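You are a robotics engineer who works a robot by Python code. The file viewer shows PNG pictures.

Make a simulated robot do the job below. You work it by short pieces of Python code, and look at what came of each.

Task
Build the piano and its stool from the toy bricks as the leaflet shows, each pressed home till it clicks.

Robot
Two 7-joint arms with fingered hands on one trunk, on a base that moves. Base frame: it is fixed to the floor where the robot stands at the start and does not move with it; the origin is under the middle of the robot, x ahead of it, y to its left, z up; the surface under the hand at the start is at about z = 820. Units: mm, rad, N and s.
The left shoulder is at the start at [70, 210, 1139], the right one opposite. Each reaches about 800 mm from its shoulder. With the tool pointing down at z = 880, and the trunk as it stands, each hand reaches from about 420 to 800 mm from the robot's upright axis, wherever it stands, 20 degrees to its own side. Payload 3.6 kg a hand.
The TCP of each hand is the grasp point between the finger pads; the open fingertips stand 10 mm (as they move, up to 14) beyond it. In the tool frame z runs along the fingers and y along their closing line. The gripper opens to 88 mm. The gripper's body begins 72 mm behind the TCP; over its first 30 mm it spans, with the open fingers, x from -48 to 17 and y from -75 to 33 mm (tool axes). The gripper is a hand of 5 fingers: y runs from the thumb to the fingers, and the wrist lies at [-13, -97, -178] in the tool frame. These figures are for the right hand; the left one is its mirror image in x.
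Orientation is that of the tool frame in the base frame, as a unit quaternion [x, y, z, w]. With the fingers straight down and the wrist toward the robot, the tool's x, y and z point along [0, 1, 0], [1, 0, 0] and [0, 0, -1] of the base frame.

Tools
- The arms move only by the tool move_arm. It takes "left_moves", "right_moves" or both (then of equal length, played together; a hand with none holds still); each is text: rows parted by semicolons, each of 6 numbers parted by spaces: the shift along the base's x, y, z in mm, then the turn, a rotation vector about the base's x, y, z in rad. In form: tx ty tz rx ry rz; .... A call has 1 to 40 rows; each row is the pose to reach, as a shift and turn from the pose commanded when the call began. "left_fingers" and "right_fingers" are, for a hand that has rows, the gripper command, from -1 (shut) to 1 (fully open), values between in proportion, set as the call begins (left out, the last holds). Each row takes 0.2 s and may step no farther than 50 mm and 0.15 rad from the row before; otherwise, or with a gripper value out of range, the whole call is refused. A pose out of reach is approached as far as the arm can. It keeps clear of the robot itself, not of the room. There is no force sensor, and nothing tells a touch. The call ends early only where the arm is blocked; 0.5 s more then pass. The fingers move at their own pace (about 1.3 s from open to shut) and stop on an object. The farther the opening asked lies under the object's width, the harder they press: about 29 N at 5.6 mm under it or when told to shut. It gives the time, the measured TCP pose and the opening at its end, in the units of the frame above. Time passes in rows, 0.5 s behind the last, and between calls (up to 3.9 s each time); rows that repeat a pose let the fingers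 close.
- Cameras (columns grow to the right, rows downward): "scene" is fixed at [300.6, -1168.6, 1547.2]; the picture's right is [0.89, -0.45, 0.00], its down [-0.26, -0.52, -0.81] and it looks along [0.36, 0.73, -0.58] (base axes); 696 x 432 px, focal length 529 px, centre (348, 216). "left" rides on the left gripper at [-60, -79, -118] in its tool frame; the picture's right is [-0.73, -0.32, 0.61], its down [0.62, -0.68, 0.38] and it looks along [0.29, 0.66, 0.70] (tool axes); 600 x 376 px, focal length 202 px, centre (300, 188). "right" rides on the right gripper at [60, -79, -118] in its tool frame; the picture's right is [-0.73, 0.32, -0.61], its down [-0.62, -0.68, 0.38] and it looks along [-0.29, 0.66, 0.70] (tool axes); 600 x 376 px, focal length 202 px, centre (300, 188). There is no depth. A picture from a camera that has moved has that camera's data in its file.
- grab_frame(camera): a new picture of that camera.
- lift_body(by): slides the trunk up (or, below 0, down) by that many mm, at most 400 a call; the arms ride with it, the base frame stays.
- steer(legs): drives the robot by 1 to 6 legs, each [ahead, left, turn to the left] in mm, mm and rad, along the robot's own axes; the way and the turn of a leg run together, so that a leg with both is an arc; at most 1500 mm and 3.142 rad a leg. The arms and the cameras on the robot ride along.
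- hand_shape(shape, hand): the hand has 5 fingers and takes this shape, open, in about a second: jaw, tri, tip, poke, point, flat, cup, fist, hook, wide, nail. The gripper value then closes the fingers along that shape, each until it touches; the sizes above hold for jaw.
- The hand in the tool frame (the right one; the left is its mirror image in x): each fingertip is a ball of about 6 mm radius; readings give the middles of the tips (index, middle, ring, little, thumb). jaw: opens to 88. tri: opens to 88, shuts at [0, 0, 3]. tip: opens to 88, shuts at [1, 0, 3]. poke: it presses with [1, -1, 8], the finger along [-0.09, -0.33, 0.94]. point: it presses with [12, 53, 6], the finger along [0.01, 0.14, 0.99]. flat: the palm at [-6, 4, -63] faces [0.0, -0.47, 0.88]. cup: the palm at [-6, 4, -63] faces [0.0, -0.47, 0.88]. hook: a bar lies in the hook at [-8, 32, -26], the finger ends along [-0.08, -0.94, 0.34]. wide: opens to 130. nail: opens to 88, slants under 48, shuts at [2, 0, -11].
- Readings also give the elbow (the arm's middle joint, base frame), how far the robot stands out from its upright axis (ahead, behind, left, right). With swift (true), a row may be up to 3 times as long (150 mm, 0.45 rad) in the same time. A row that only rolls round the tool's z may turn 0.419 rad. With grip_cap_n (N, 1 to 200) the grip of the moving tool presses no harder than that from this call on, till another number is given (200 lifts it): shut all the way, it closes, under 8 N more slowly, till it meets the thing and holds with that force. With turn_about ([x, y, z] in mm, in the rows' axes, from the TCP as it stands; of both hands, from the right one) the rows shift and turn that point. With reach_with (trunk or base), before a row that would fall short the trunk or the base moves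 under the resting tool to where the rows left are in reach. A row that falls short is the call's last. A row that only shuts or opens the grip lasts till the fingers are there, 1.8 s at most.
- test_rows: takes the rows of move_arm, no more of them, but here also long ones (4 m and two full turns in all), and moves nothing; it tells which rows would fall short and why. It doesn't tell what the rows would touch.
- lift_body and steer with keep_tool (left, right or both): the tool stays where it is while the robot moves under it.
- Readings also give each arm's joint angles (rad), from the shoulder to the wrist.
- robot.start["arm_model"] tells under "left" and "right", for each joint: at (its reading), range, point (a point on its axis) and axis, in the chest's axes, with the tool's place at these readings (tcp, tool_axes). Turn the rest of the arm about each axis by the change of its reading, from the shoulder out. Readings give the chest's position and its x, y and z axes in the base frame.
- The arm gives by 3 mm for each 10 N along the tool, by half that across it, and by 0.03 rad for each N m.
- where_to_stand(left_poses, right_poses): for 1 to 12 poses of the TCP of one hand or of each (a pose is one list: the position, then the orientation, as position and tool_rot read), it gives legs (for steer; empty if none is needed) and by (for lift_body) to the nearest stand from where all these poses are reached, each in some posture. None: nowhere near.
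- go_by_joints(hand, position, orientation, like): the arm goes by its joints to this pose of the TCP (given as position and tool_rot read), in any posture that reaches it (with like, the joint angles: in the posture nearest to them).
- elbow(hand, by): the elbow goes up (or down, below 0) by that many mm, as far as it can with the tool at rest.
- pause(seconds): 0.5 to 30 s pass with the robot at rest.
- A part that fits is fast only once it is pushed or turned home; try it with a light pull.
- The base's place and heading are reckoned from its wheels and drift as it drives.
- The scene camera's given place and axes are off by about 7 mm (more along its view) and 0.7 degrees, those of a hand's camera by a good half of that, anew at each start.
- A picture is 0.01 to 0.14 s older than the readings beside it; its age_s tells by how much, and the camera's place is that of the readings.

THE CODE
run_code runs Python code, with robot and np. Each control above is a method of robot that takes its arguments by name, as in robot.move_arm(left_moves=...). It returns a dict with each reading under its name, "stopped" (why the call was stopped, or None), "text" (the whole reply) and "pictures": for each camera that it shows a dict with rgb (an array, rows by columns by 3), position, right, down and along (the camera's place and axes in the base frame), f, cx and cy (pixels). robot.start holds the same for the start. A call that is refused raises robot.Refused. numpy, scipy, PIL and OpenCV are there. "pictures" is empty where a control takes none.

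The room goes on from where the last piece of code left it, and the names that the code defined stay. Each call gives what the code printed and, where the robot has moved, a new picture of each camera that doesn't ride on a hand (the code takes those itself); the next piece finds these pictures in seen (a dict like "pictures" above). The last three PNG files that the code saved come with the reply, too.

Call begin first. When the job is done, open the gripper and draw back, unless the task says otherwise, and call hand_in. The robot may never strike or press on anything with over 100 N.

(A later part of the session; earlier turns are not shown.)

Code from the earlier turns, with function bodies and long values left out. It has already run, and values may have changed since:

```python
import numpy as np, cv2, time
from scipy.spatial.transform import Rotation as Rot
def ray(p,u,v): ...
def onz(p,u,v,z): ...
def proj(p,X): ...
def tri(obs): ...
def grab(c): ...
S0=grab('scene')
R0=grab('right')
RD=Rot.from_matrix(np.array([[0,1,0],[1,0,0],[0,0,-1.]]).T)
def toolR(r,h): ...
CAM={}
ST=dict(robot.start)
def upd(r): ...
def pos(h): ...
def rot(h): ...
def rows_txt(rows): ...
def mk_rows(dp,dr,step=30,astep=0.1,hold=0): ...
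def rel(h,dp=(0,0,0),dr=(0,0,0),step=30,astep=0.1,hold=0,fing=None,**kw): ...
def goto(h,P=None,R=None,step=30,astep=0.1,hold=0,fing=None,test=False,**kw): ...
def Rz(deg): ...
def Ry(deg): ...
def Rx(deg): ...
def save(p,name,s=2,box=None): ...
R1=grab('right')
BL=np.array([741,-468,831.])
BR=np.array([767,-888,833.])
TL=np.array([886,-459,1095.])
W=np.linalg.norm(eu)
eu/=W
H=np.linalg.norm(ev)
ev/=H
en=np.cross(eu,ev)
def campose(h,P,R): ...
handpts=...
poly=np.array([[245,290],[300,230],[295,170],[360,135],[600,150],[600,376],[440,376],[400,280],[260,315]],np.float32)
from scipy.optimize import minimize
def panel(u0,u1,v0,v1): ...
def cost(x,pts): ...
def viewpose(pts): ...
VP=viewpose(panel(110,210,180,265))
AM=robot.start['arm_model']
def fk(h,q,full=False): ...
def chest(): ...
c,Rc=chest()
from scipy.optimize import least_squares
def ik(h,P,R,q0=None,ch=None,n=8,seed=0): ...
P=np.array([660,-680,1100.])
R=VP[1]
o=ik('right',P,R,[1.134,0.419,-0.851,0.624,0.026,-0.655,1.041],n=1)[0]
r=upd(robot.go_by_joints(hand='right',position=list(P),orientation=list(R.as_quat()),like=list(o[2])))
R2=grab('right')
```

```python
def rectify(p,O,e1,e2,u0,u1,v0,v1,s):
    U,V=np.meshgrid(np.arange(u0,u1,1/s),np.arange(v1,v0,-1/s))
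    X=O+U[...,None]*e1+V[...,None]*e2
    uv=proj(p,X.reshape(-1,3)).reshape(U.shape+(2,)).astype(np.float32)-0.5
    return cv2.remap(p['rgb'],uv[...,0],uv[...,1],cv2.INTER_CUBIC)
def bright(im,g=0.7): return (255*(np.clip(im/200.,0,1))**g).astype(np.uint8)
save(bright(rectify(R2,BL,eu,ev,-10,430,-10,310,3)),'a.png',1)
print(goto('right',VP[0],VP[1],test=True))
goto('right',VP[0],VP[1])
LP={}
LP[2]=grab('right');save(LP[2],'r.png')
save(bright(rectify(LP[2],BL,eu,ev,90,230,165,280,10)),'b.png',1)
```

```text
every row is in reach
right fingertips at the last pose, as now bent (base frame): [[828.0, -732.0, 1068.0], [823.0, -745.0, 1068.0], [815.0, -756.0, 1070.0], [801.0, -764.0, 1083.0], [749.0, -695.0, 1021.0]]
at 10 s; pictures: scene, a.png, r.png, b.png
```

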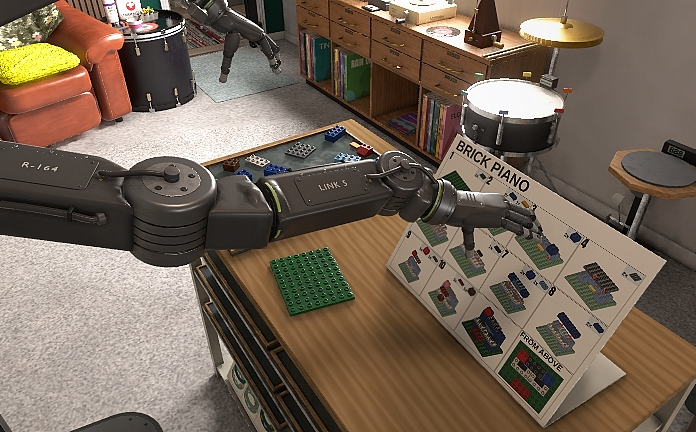

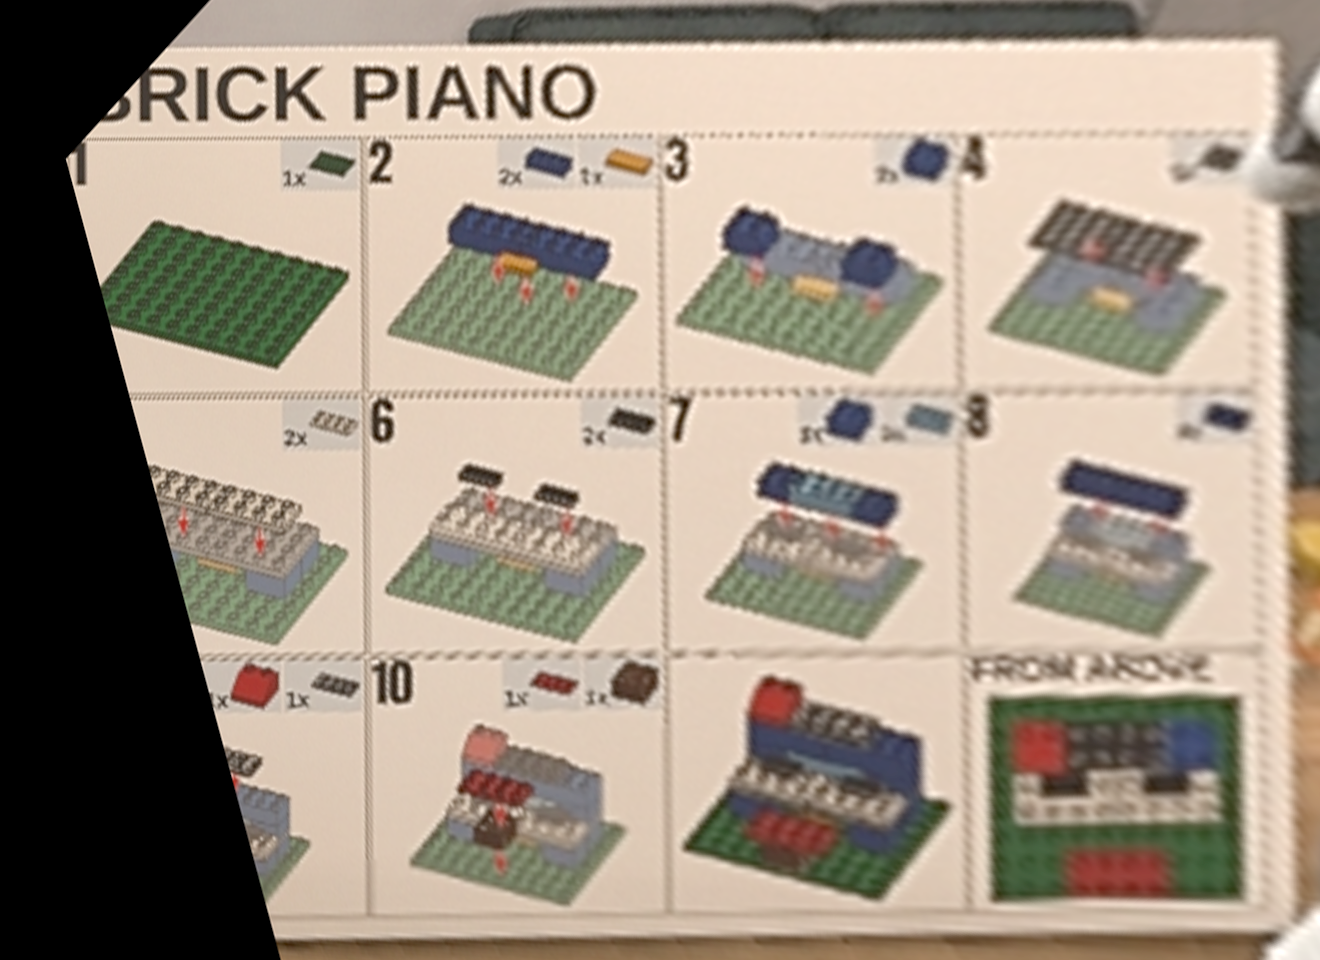

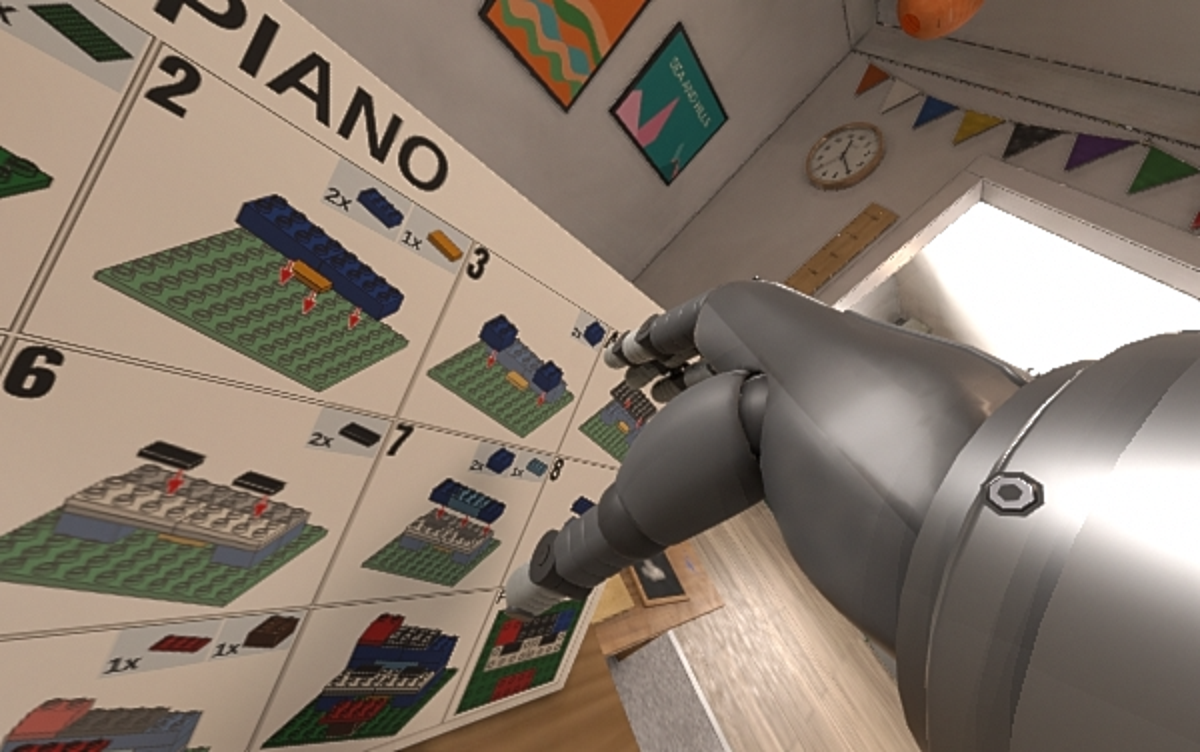

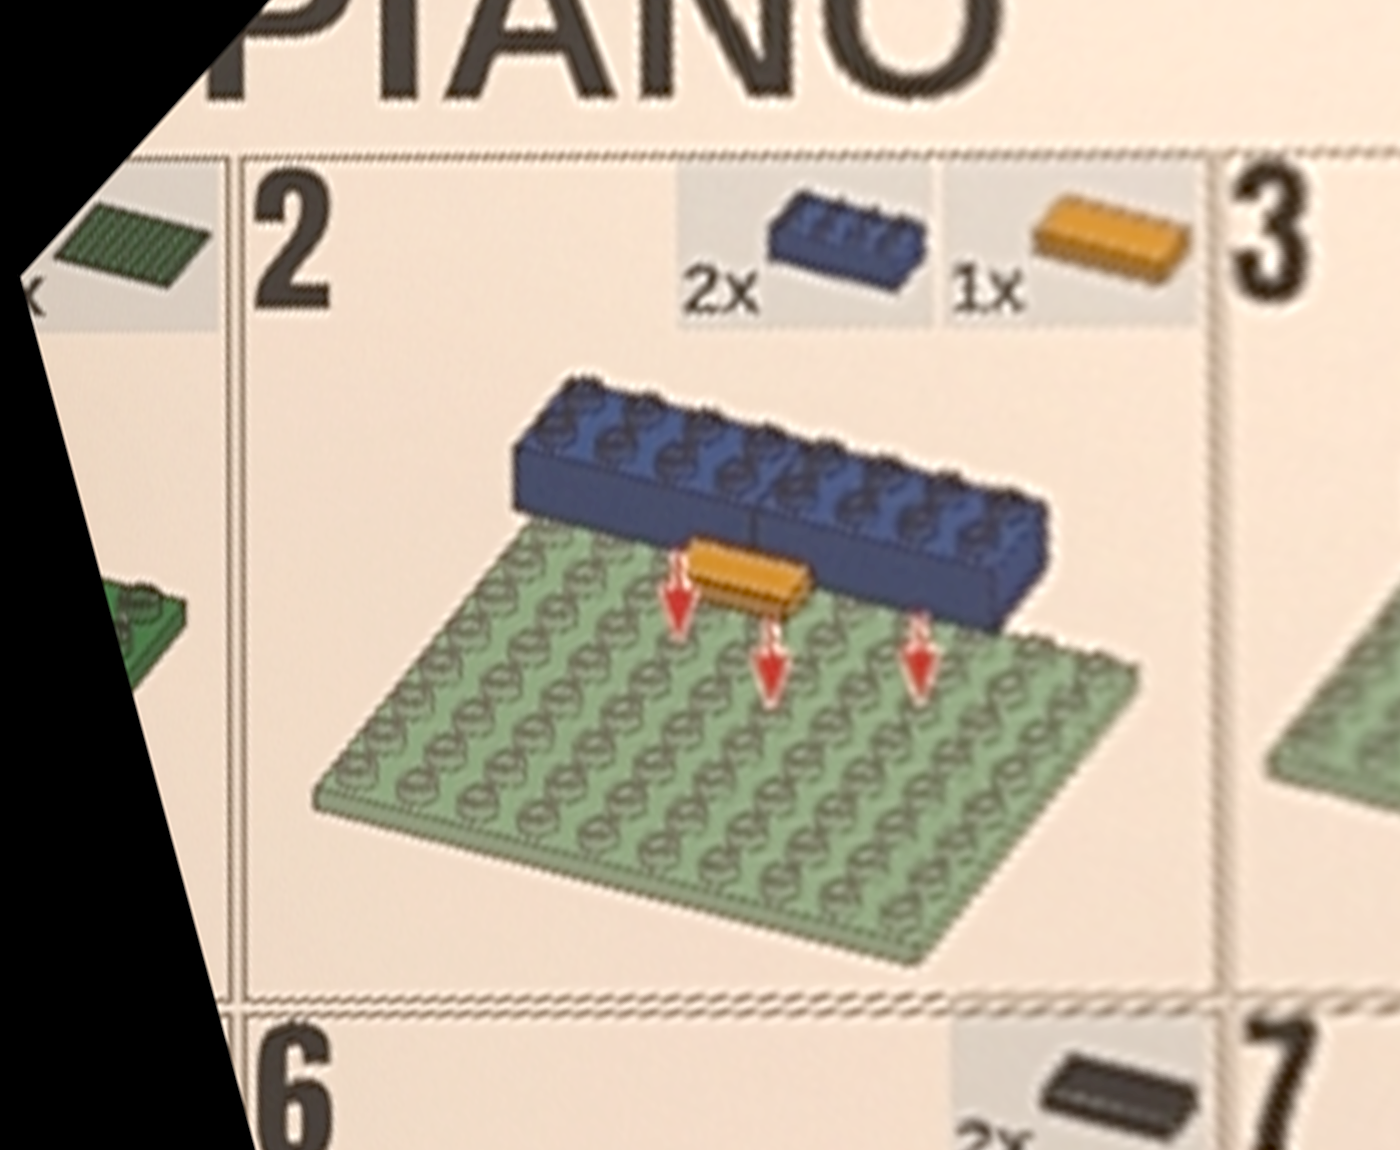

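```python
def pan(p,n,s=9):
    i=(n-1)%4;j=(n-1)//4
    return bright(rectify(p,BL,eu,ev,8+100.5*i,118+100.5*i,176-86.5*j,268-86.5*j,s),0.6)
def visit(n,du=0,dv=0):
    i=(n-1)%4;j=(n-1)//4
    P=VP[0]+eu*(100.5*(i-1)+du)+ev*(-86.5*j+dv)
    t=goto('right',P,VP[1],test=True)
    if not t.startswith('every'): print(n,t);return False
    goto('right',P,VP[1]);LP[n]=grab('right');save(pan(LP[n],n),'p%d.png'%n,1);return True
for n in (3,7,6): visit(n,10,0)
```

```text
3 right hand would fall short: row 2, 3 (row 2: the arm is stretched; short by 13.0 mm and 0.0 rad; no clear posture reaches the last pose from here; it does with the base 100.0 mm ahead and 0.0 to the left; with reach_with the robot looks for a place from which the rows are in reach)
right fingertips at the last pose, as now bent (base frame): [[832.0, -842.0, 1068.0], [826.0, -855.0, 1068.0], [818.0, -866.0, 1070.0], [804.0, -874.0, 1083.0], [753.0, -805.0, 1021.0]]
7 right hand would fall short: row 3 (row 3: the arm is stretched; short by 11.0 mm and 0.0 rad; the last pose is in reach with the trunk moved by -50.0 mm; with reach_with the robot looks for a place from which the rows are in reach)
right fingertips at the last pose, as now bent (base frame): [[790.0, -844.0, 992.0], [785.0, -857.0, 992.0], [777.0, -869.0, 994.0], [762.0, -876.0, 1007.0], [711.0, -807.0, 945.0]]
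at 12 s; pictures: scene, p6.png
```

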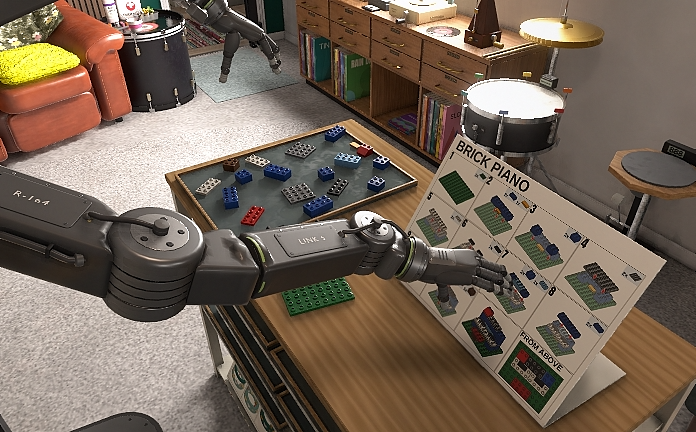

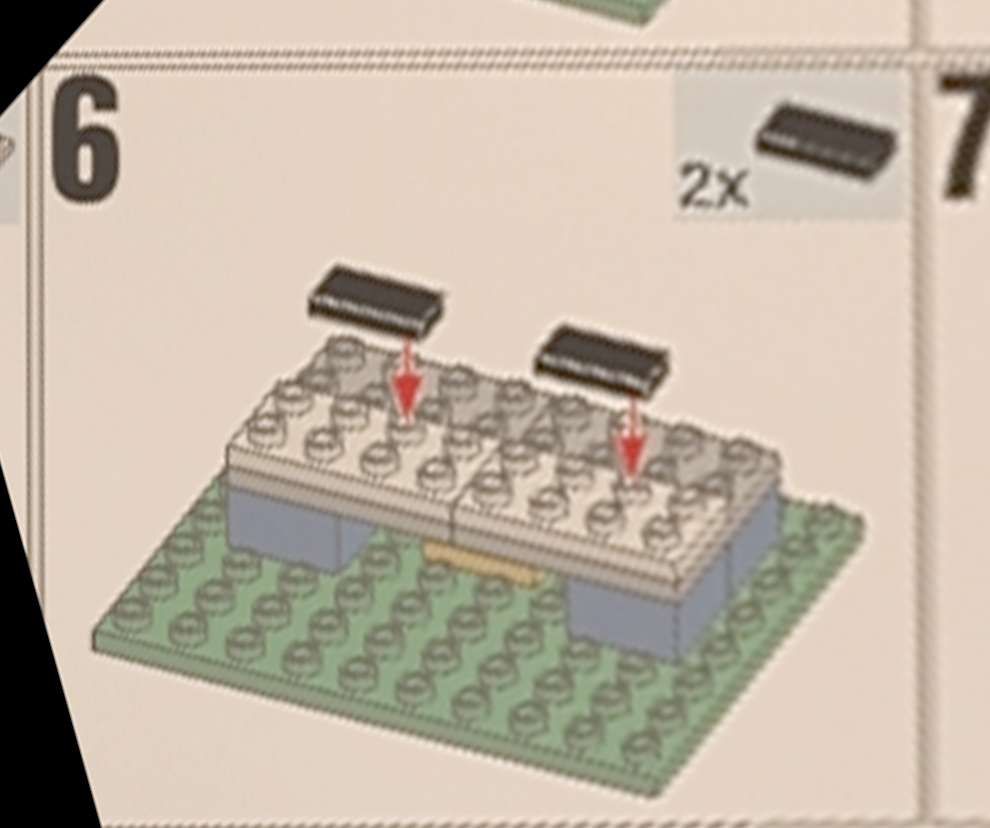

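```python
for n in (5,9,10): visit(n,15,0); print(pos('right'),ST['right_elbow'])
```

```text
[ 739.5 -629.7  970.9] [321.8, -670.8, 1170.2]
[ 698.2 -636.5  893.7] [298.8, -677.6, 1138.7]
[ 702.5 -735.1  893.7] [290.2, -699.5, 1147.6]
at 16 s; pictures: scene, p5.png, p9.png, p10.png
```

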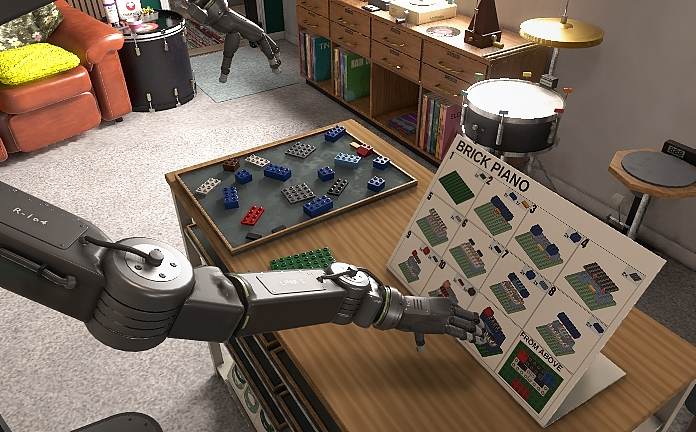

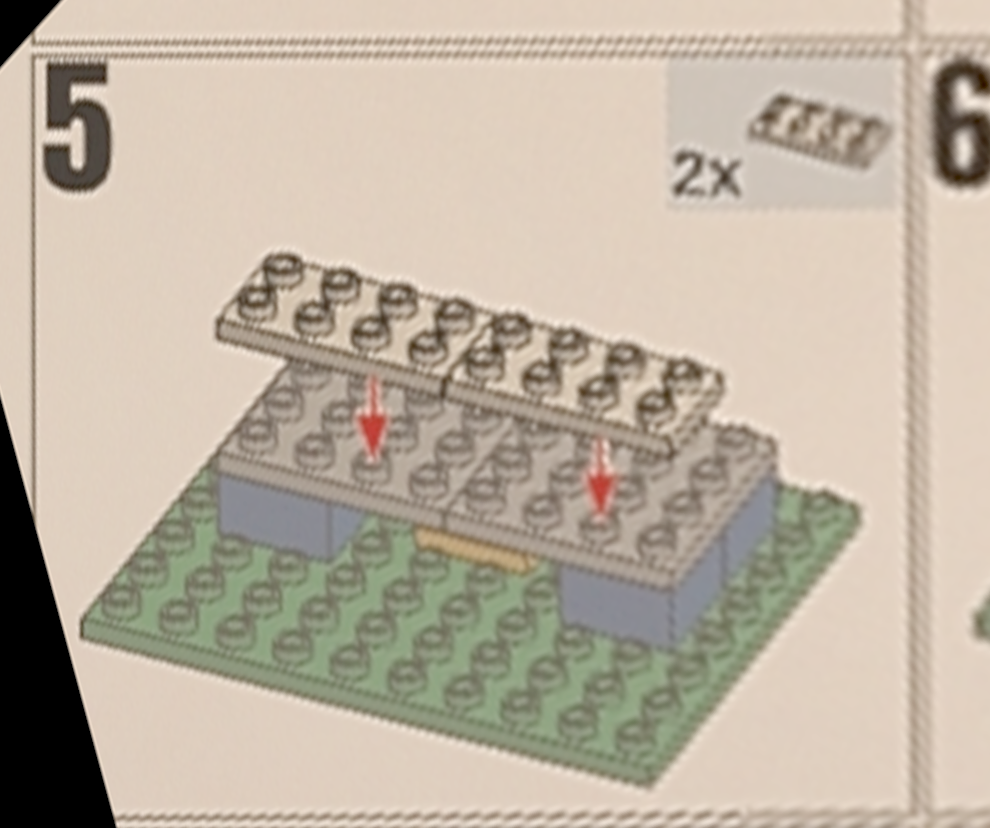

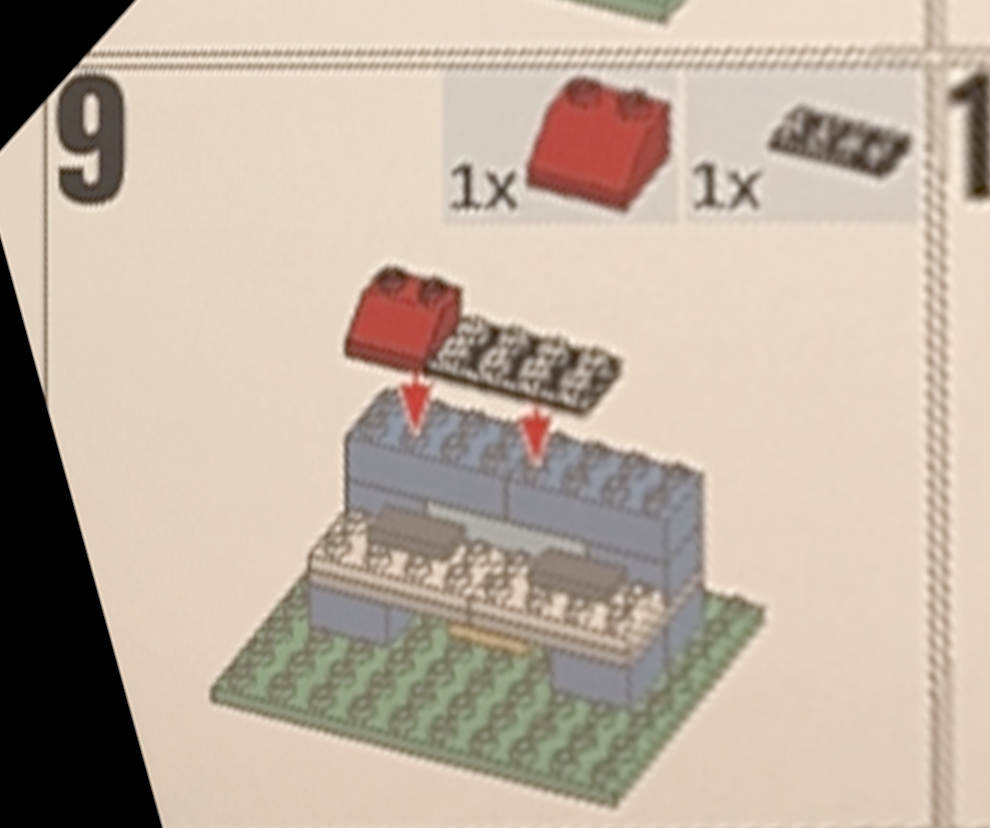

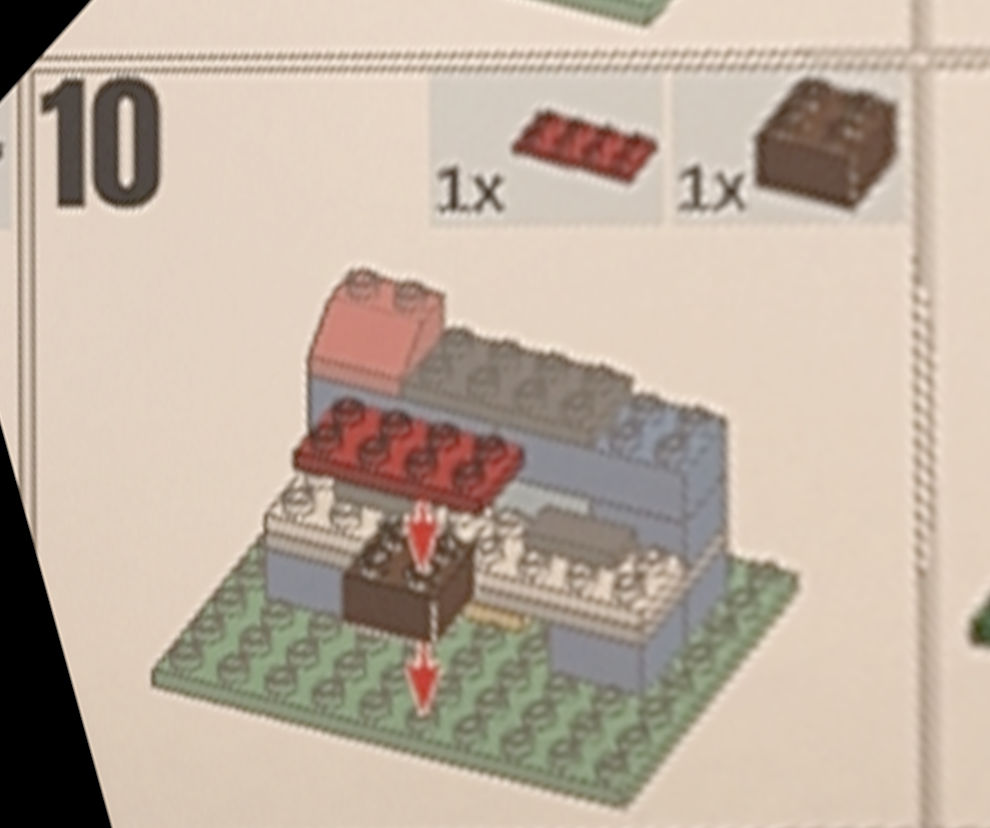

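```python
rel('right',en*120+[0,0,40])
r=upd(robot.steer(legs=[[60,-170,0]]));print(ST['robot x, y, heading'],pos('right'))
for n in (3,4,8): visit(n,10,0); print(pos('right'),ST['right_elbow'])
```

```text
[58.1, -496.8, -0.003] [ 654.1 -910.4  993.1]
[ 793.5 -826.1 1044.8] [366.7, -877.0, 1202.8]
[ 798.9 -926.8 1045.7] [353.3, -898.8, 1213.7]
[ 757.4 -926.4  970.9] [327.3, -912.3, 1183.2]
at 24 s; pictures: scene, p3.png, p4.png, p8.png
```

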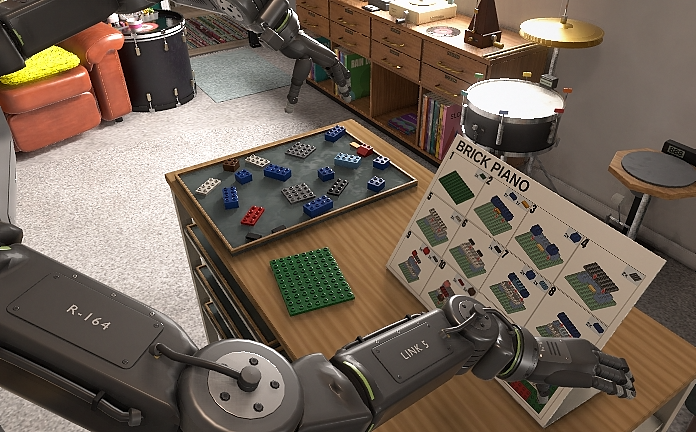

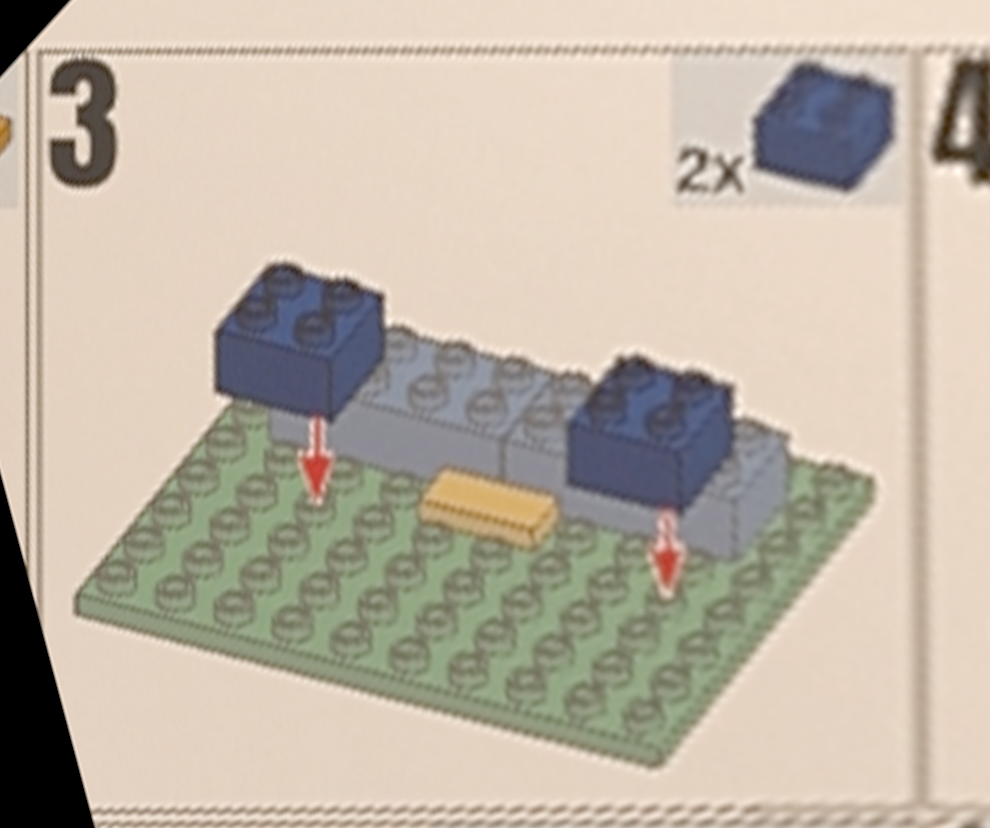

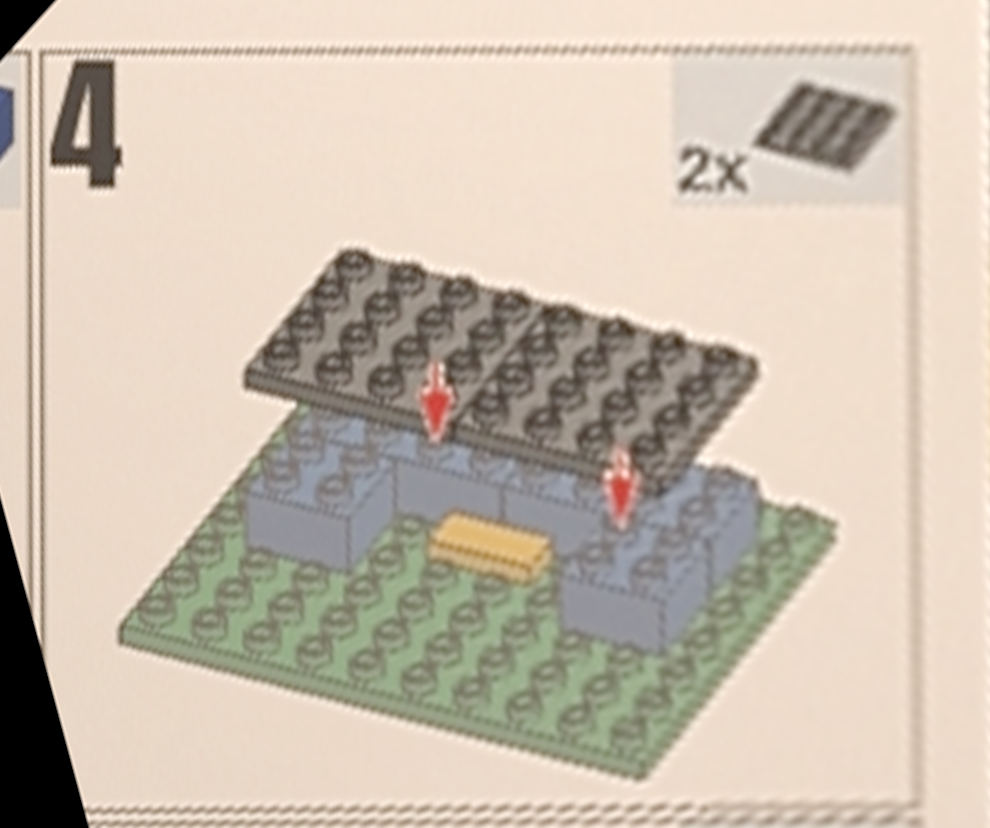

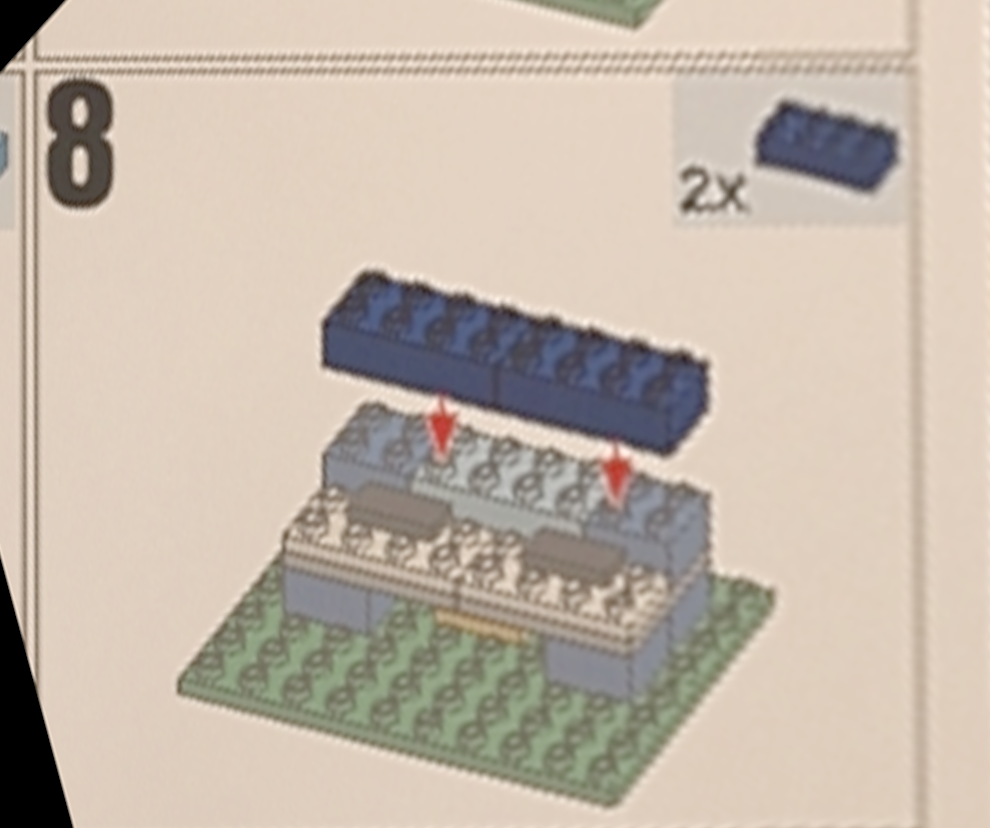

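```python
for n in (7,11,12): visit(n,10,0); print(pos('right'),ST['right_elbow'])
```

```text
[ 751.8 -828.2  966.8] [344.4, -887.5, 1168.6]
[ 709.9 -829.7  893.1] [323.0, -890.9, 1137.8]
[ 715.  -932.8  894.1] [305.3, -913.4, 1150.1]
at 28 s; pictures: scene, p7.png, p11.png, p12.png
```

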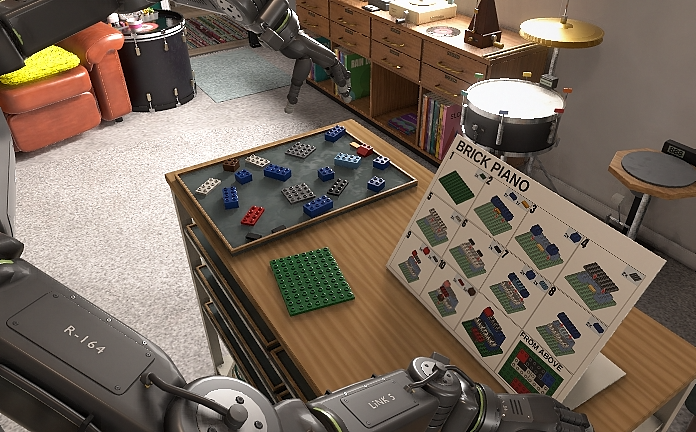

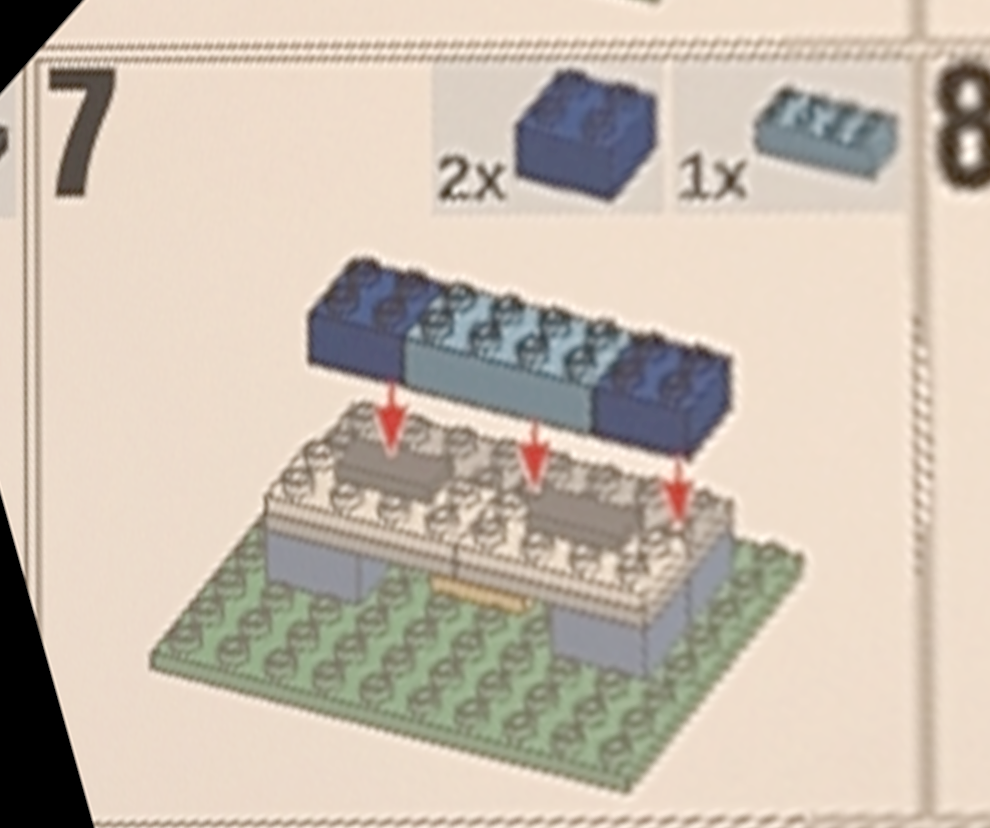

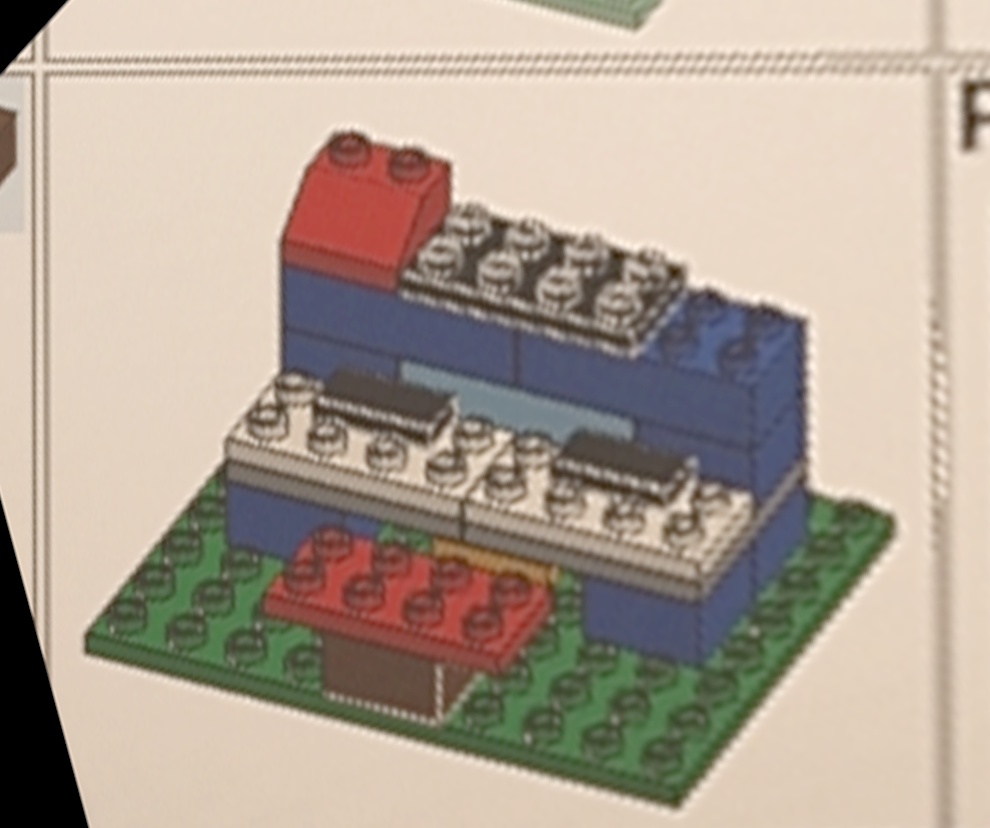

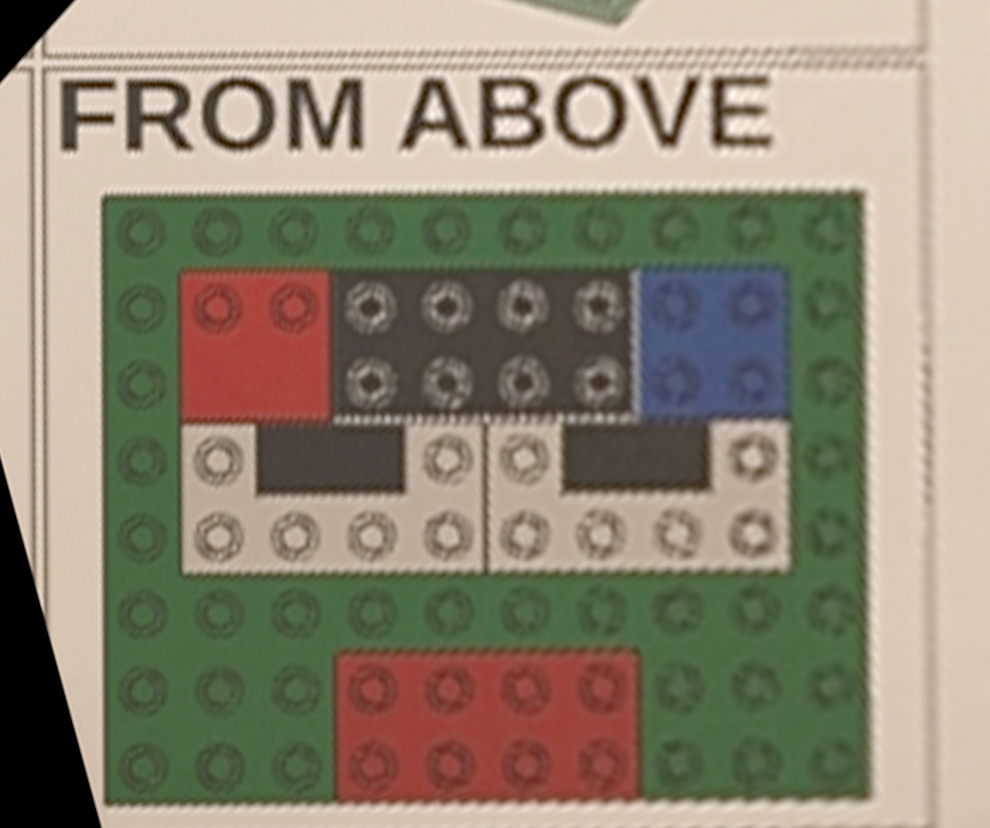

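```python
t0=time.time()
rel('right',en*120+[0,0,100])
goto('right',[600,-760,1050],RD)
r=upd(robot.steer(legs=[[30,220,0]]));print(ST['robot x, y, heading'],pos('right'),pos('left'))
print(goto('right',[600,-470,900],RD,test=True))
goto('right',[600,-470,900],RD)
print(ST['text'])
p=grab('right');save(p,'r.png',2.5)
print(time.time()-t0)
```

```text
[88.7, -279.1, -0.01] [ 632.  -539.9 1049.3] [ 652.7 -218.2 1191.8]
every row is in reach
right fingertips at the last pose, as now bent (base frame): [[649.0, -465.0, 899.0], [650.0, -479.0, 898.0], [650.0, -493.0, 901.0], [648.0, -506.0, 917.0], [550.0, -470.0, 900.0]]
clock: 36.0
left_position: [652.7, -217.1, 1189.5]
left_tool_rot: [0.71, 0.704, 0.001, -0.001]
left_grip_width: 87.9
left_shape: jaw
left_fingertips: [[-4.4, 49.1, 2.3], [9.5, 49.2, 2.4], [22.8, 50.0, -0.5], [36.5, 48.7, -15.8], [0.1, -50.0, 1.5]]
left_joint angles: [1.792, 0.541, -1.583, 1.772, 1.162, -1.422, 1.264]
left_elbow: [433.9, 60.3, 1345.8]
right_position: [598.4, -469.3, 903.1]
right_tool_rot: [0.709, 0.706, -0.001, 0.002]
right_grip_width: 87.8
right_shape: jaw
right_fingertips: [[5.4, 49.0, 1.8], [-9.4, 49.6, 2.9], [-22.8, 50.0, -0.5], [-36.2, 48.1, -16.1], [-0.1, -50.4, 1.5]]
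right_joint angles: [0.986, 0.883, -1.511, 1.885, 0.44, -1.063, 1.297]
right_elbow: [336.8, -706.9, 1169.9]
right joints allow a turn about the tool's z of: [2.269, -0.698]
trunk travel left (down, up): [-820.0, 120.0]
robot x, y, heading: [88.7, -279.1, -0.01]
stands out: [629.0, 267.0, 403.0, 495.0]
chest position: [91.9, -278.4, 1285.1]
chest axes: [[1.0, -0.0075, -0.0031], [0.0075, 1.0, 0.0004], [0.0031, -0.0004, 1.0]]
13.227412462234497
at 36 s; pictures: scene, r.png
```

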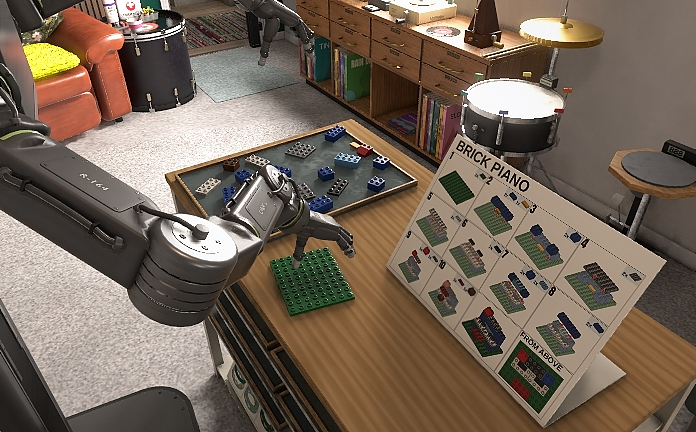

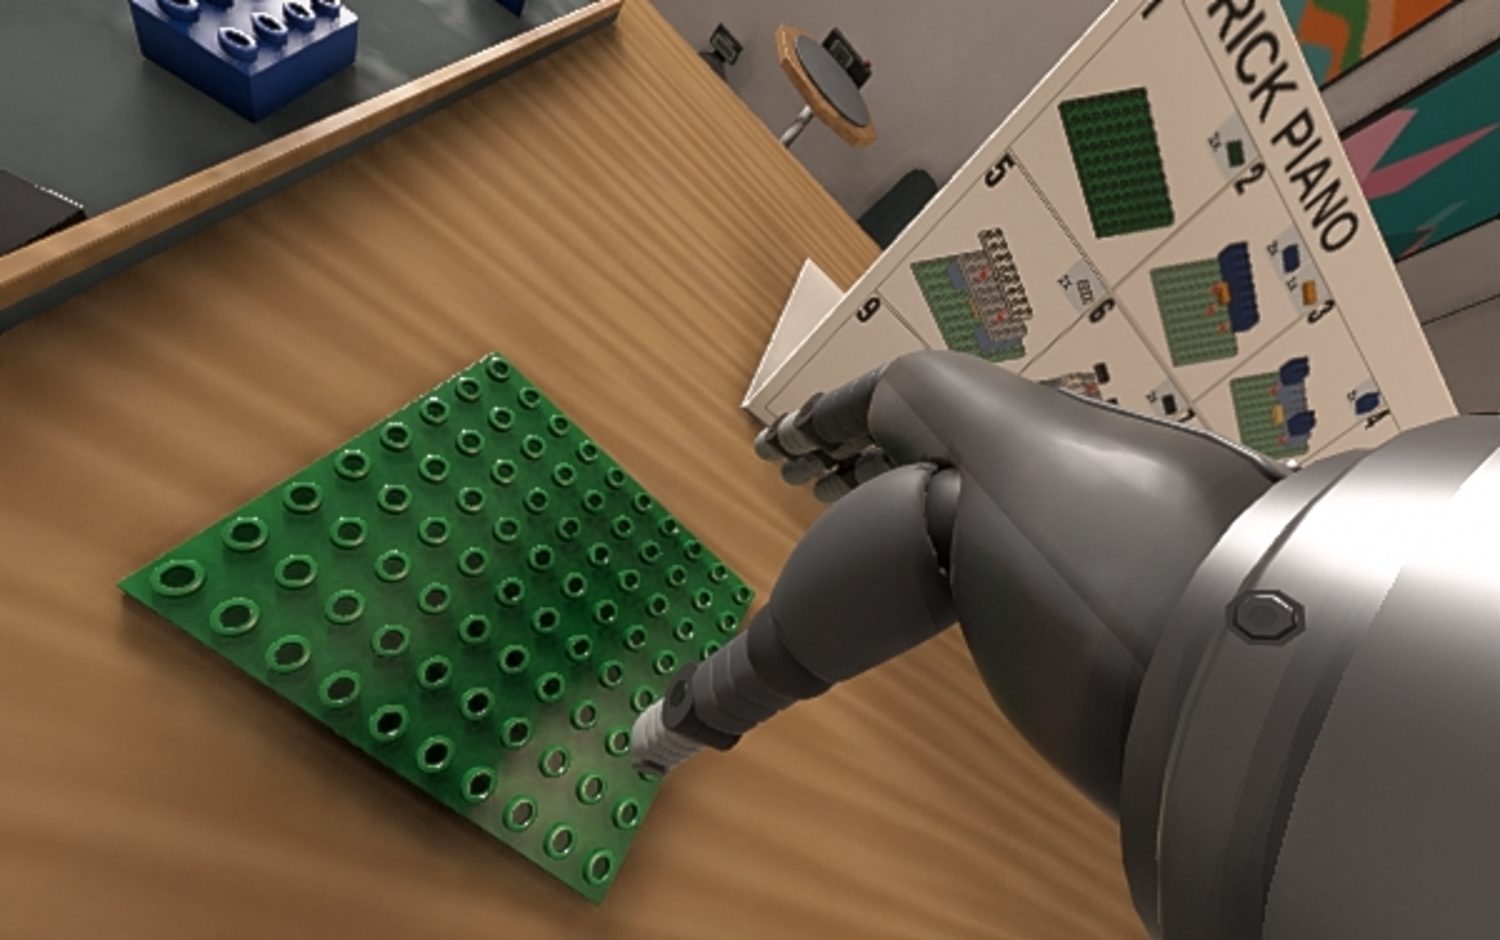

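```python
r=upd(robot.pause(seconds=1));print(pos('right'),ST['right_tool_rot'],ST['chest position'])
p=grab('right')
def T_(R,t):
    M=np.eye(4);M[:3,:3]=R.as_matrix() if hasattr(R,'as_matrix') else R;M[:3,3]=t;return M
def camT(p): 
    R=np.array([p['right'],p['down'],p['along']]).T
    U,_,Vt=np.linalg.svd(R);return T_(U@Vt,p['position'])
inv=np.linalg.inv
def ap(M,X): return np.asarray(X,float)@M[:3,:3].T+M[:3,3]
F0=201.8
def pj(M,X,f=None):
    f=f or F0
    Y=ap(M,X);return np.stack([300+f*Y[...,0]/Y[...,2],188+f*Y[...,1]/Y[...,2]],-1)
def v2T(v): return T_(Rot.from_rotvec(v[3:6]),v[:3])
def T2v(M): return np.r_[M[:3,3],Rot.from_matrix(M[:3,:3]).as_rotvec()]
# plate frame: x to the back (row 0 at +x), y to the left (col 0 at +y), z up, origin = centre of top face
def stud(r,c): return np.array([(3.5-r)*16,(4.5-c)*16,0.])
def pnp(X,uv,M0):
    o=least_squares(lambda v:(pj(M0@v2T(v),X)-uv).ravel(),np.zeros(6),x_scale=[1,1,1,.01,.01,.01],loss='soft_l1',f_scale=0.3)
    return M0@v2T(o.x),o.fun.reshape(-1,2)
X=np.array([stud(7,0),stud(0,0),stud(7,9),stud(0,9),stud(4,4),stud(7,5)])
uv=np.array([[177,577],[499,367],[599,866],[742,595],[474,561],[435,754]])/2.5
M0=inv(camT(p))@T_(Rz(-6),[585,-435,840])
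M,res=pnp(X[[0,1,2,3,5]],uv[[0,1,2,3,5]],M0);print(res,T2v(camT(p)@M))
def rect(img,M,x0,x1,y0,y1,z,s,f=None):
    # picture up = +x, picture right = -y
    Y,Xx=np.meshgrid(np.arange(y1,y0,-1/s)-.5/s,np.arange(x1,x0,-1/s)-.5/s)
    uv=pj(M,np.stack([Xx,Y,np.full_like(Xx,z)],-1),f).astype(np.float32)-0.5
    return cv2.remap(img,uv[...,0],uv[...,1],cv2.INTER_CUBIC)
save(bright(rect(p['rgb'],M,-75,75,-90,90,0,7),0.8),'a.png',1)
save(p,'b.png',8,(35,180,200,300))
```

```text
[ 598.3 -469.2  903.1] [0.709, 0.706, -0.002, 0.002] [91.9, -278.4, 1285.1]
[[-0.044  0.036]
 [ 0.222  0.099]
 [-0.037  0.087]
 [-0.087 -0.484]
 [ 0.006 -0.027]] [ 586.899 -437.221  830.22     0.01    -0.01    -0.106]
at 37 s; pictures: scene, a.png, b.png
```

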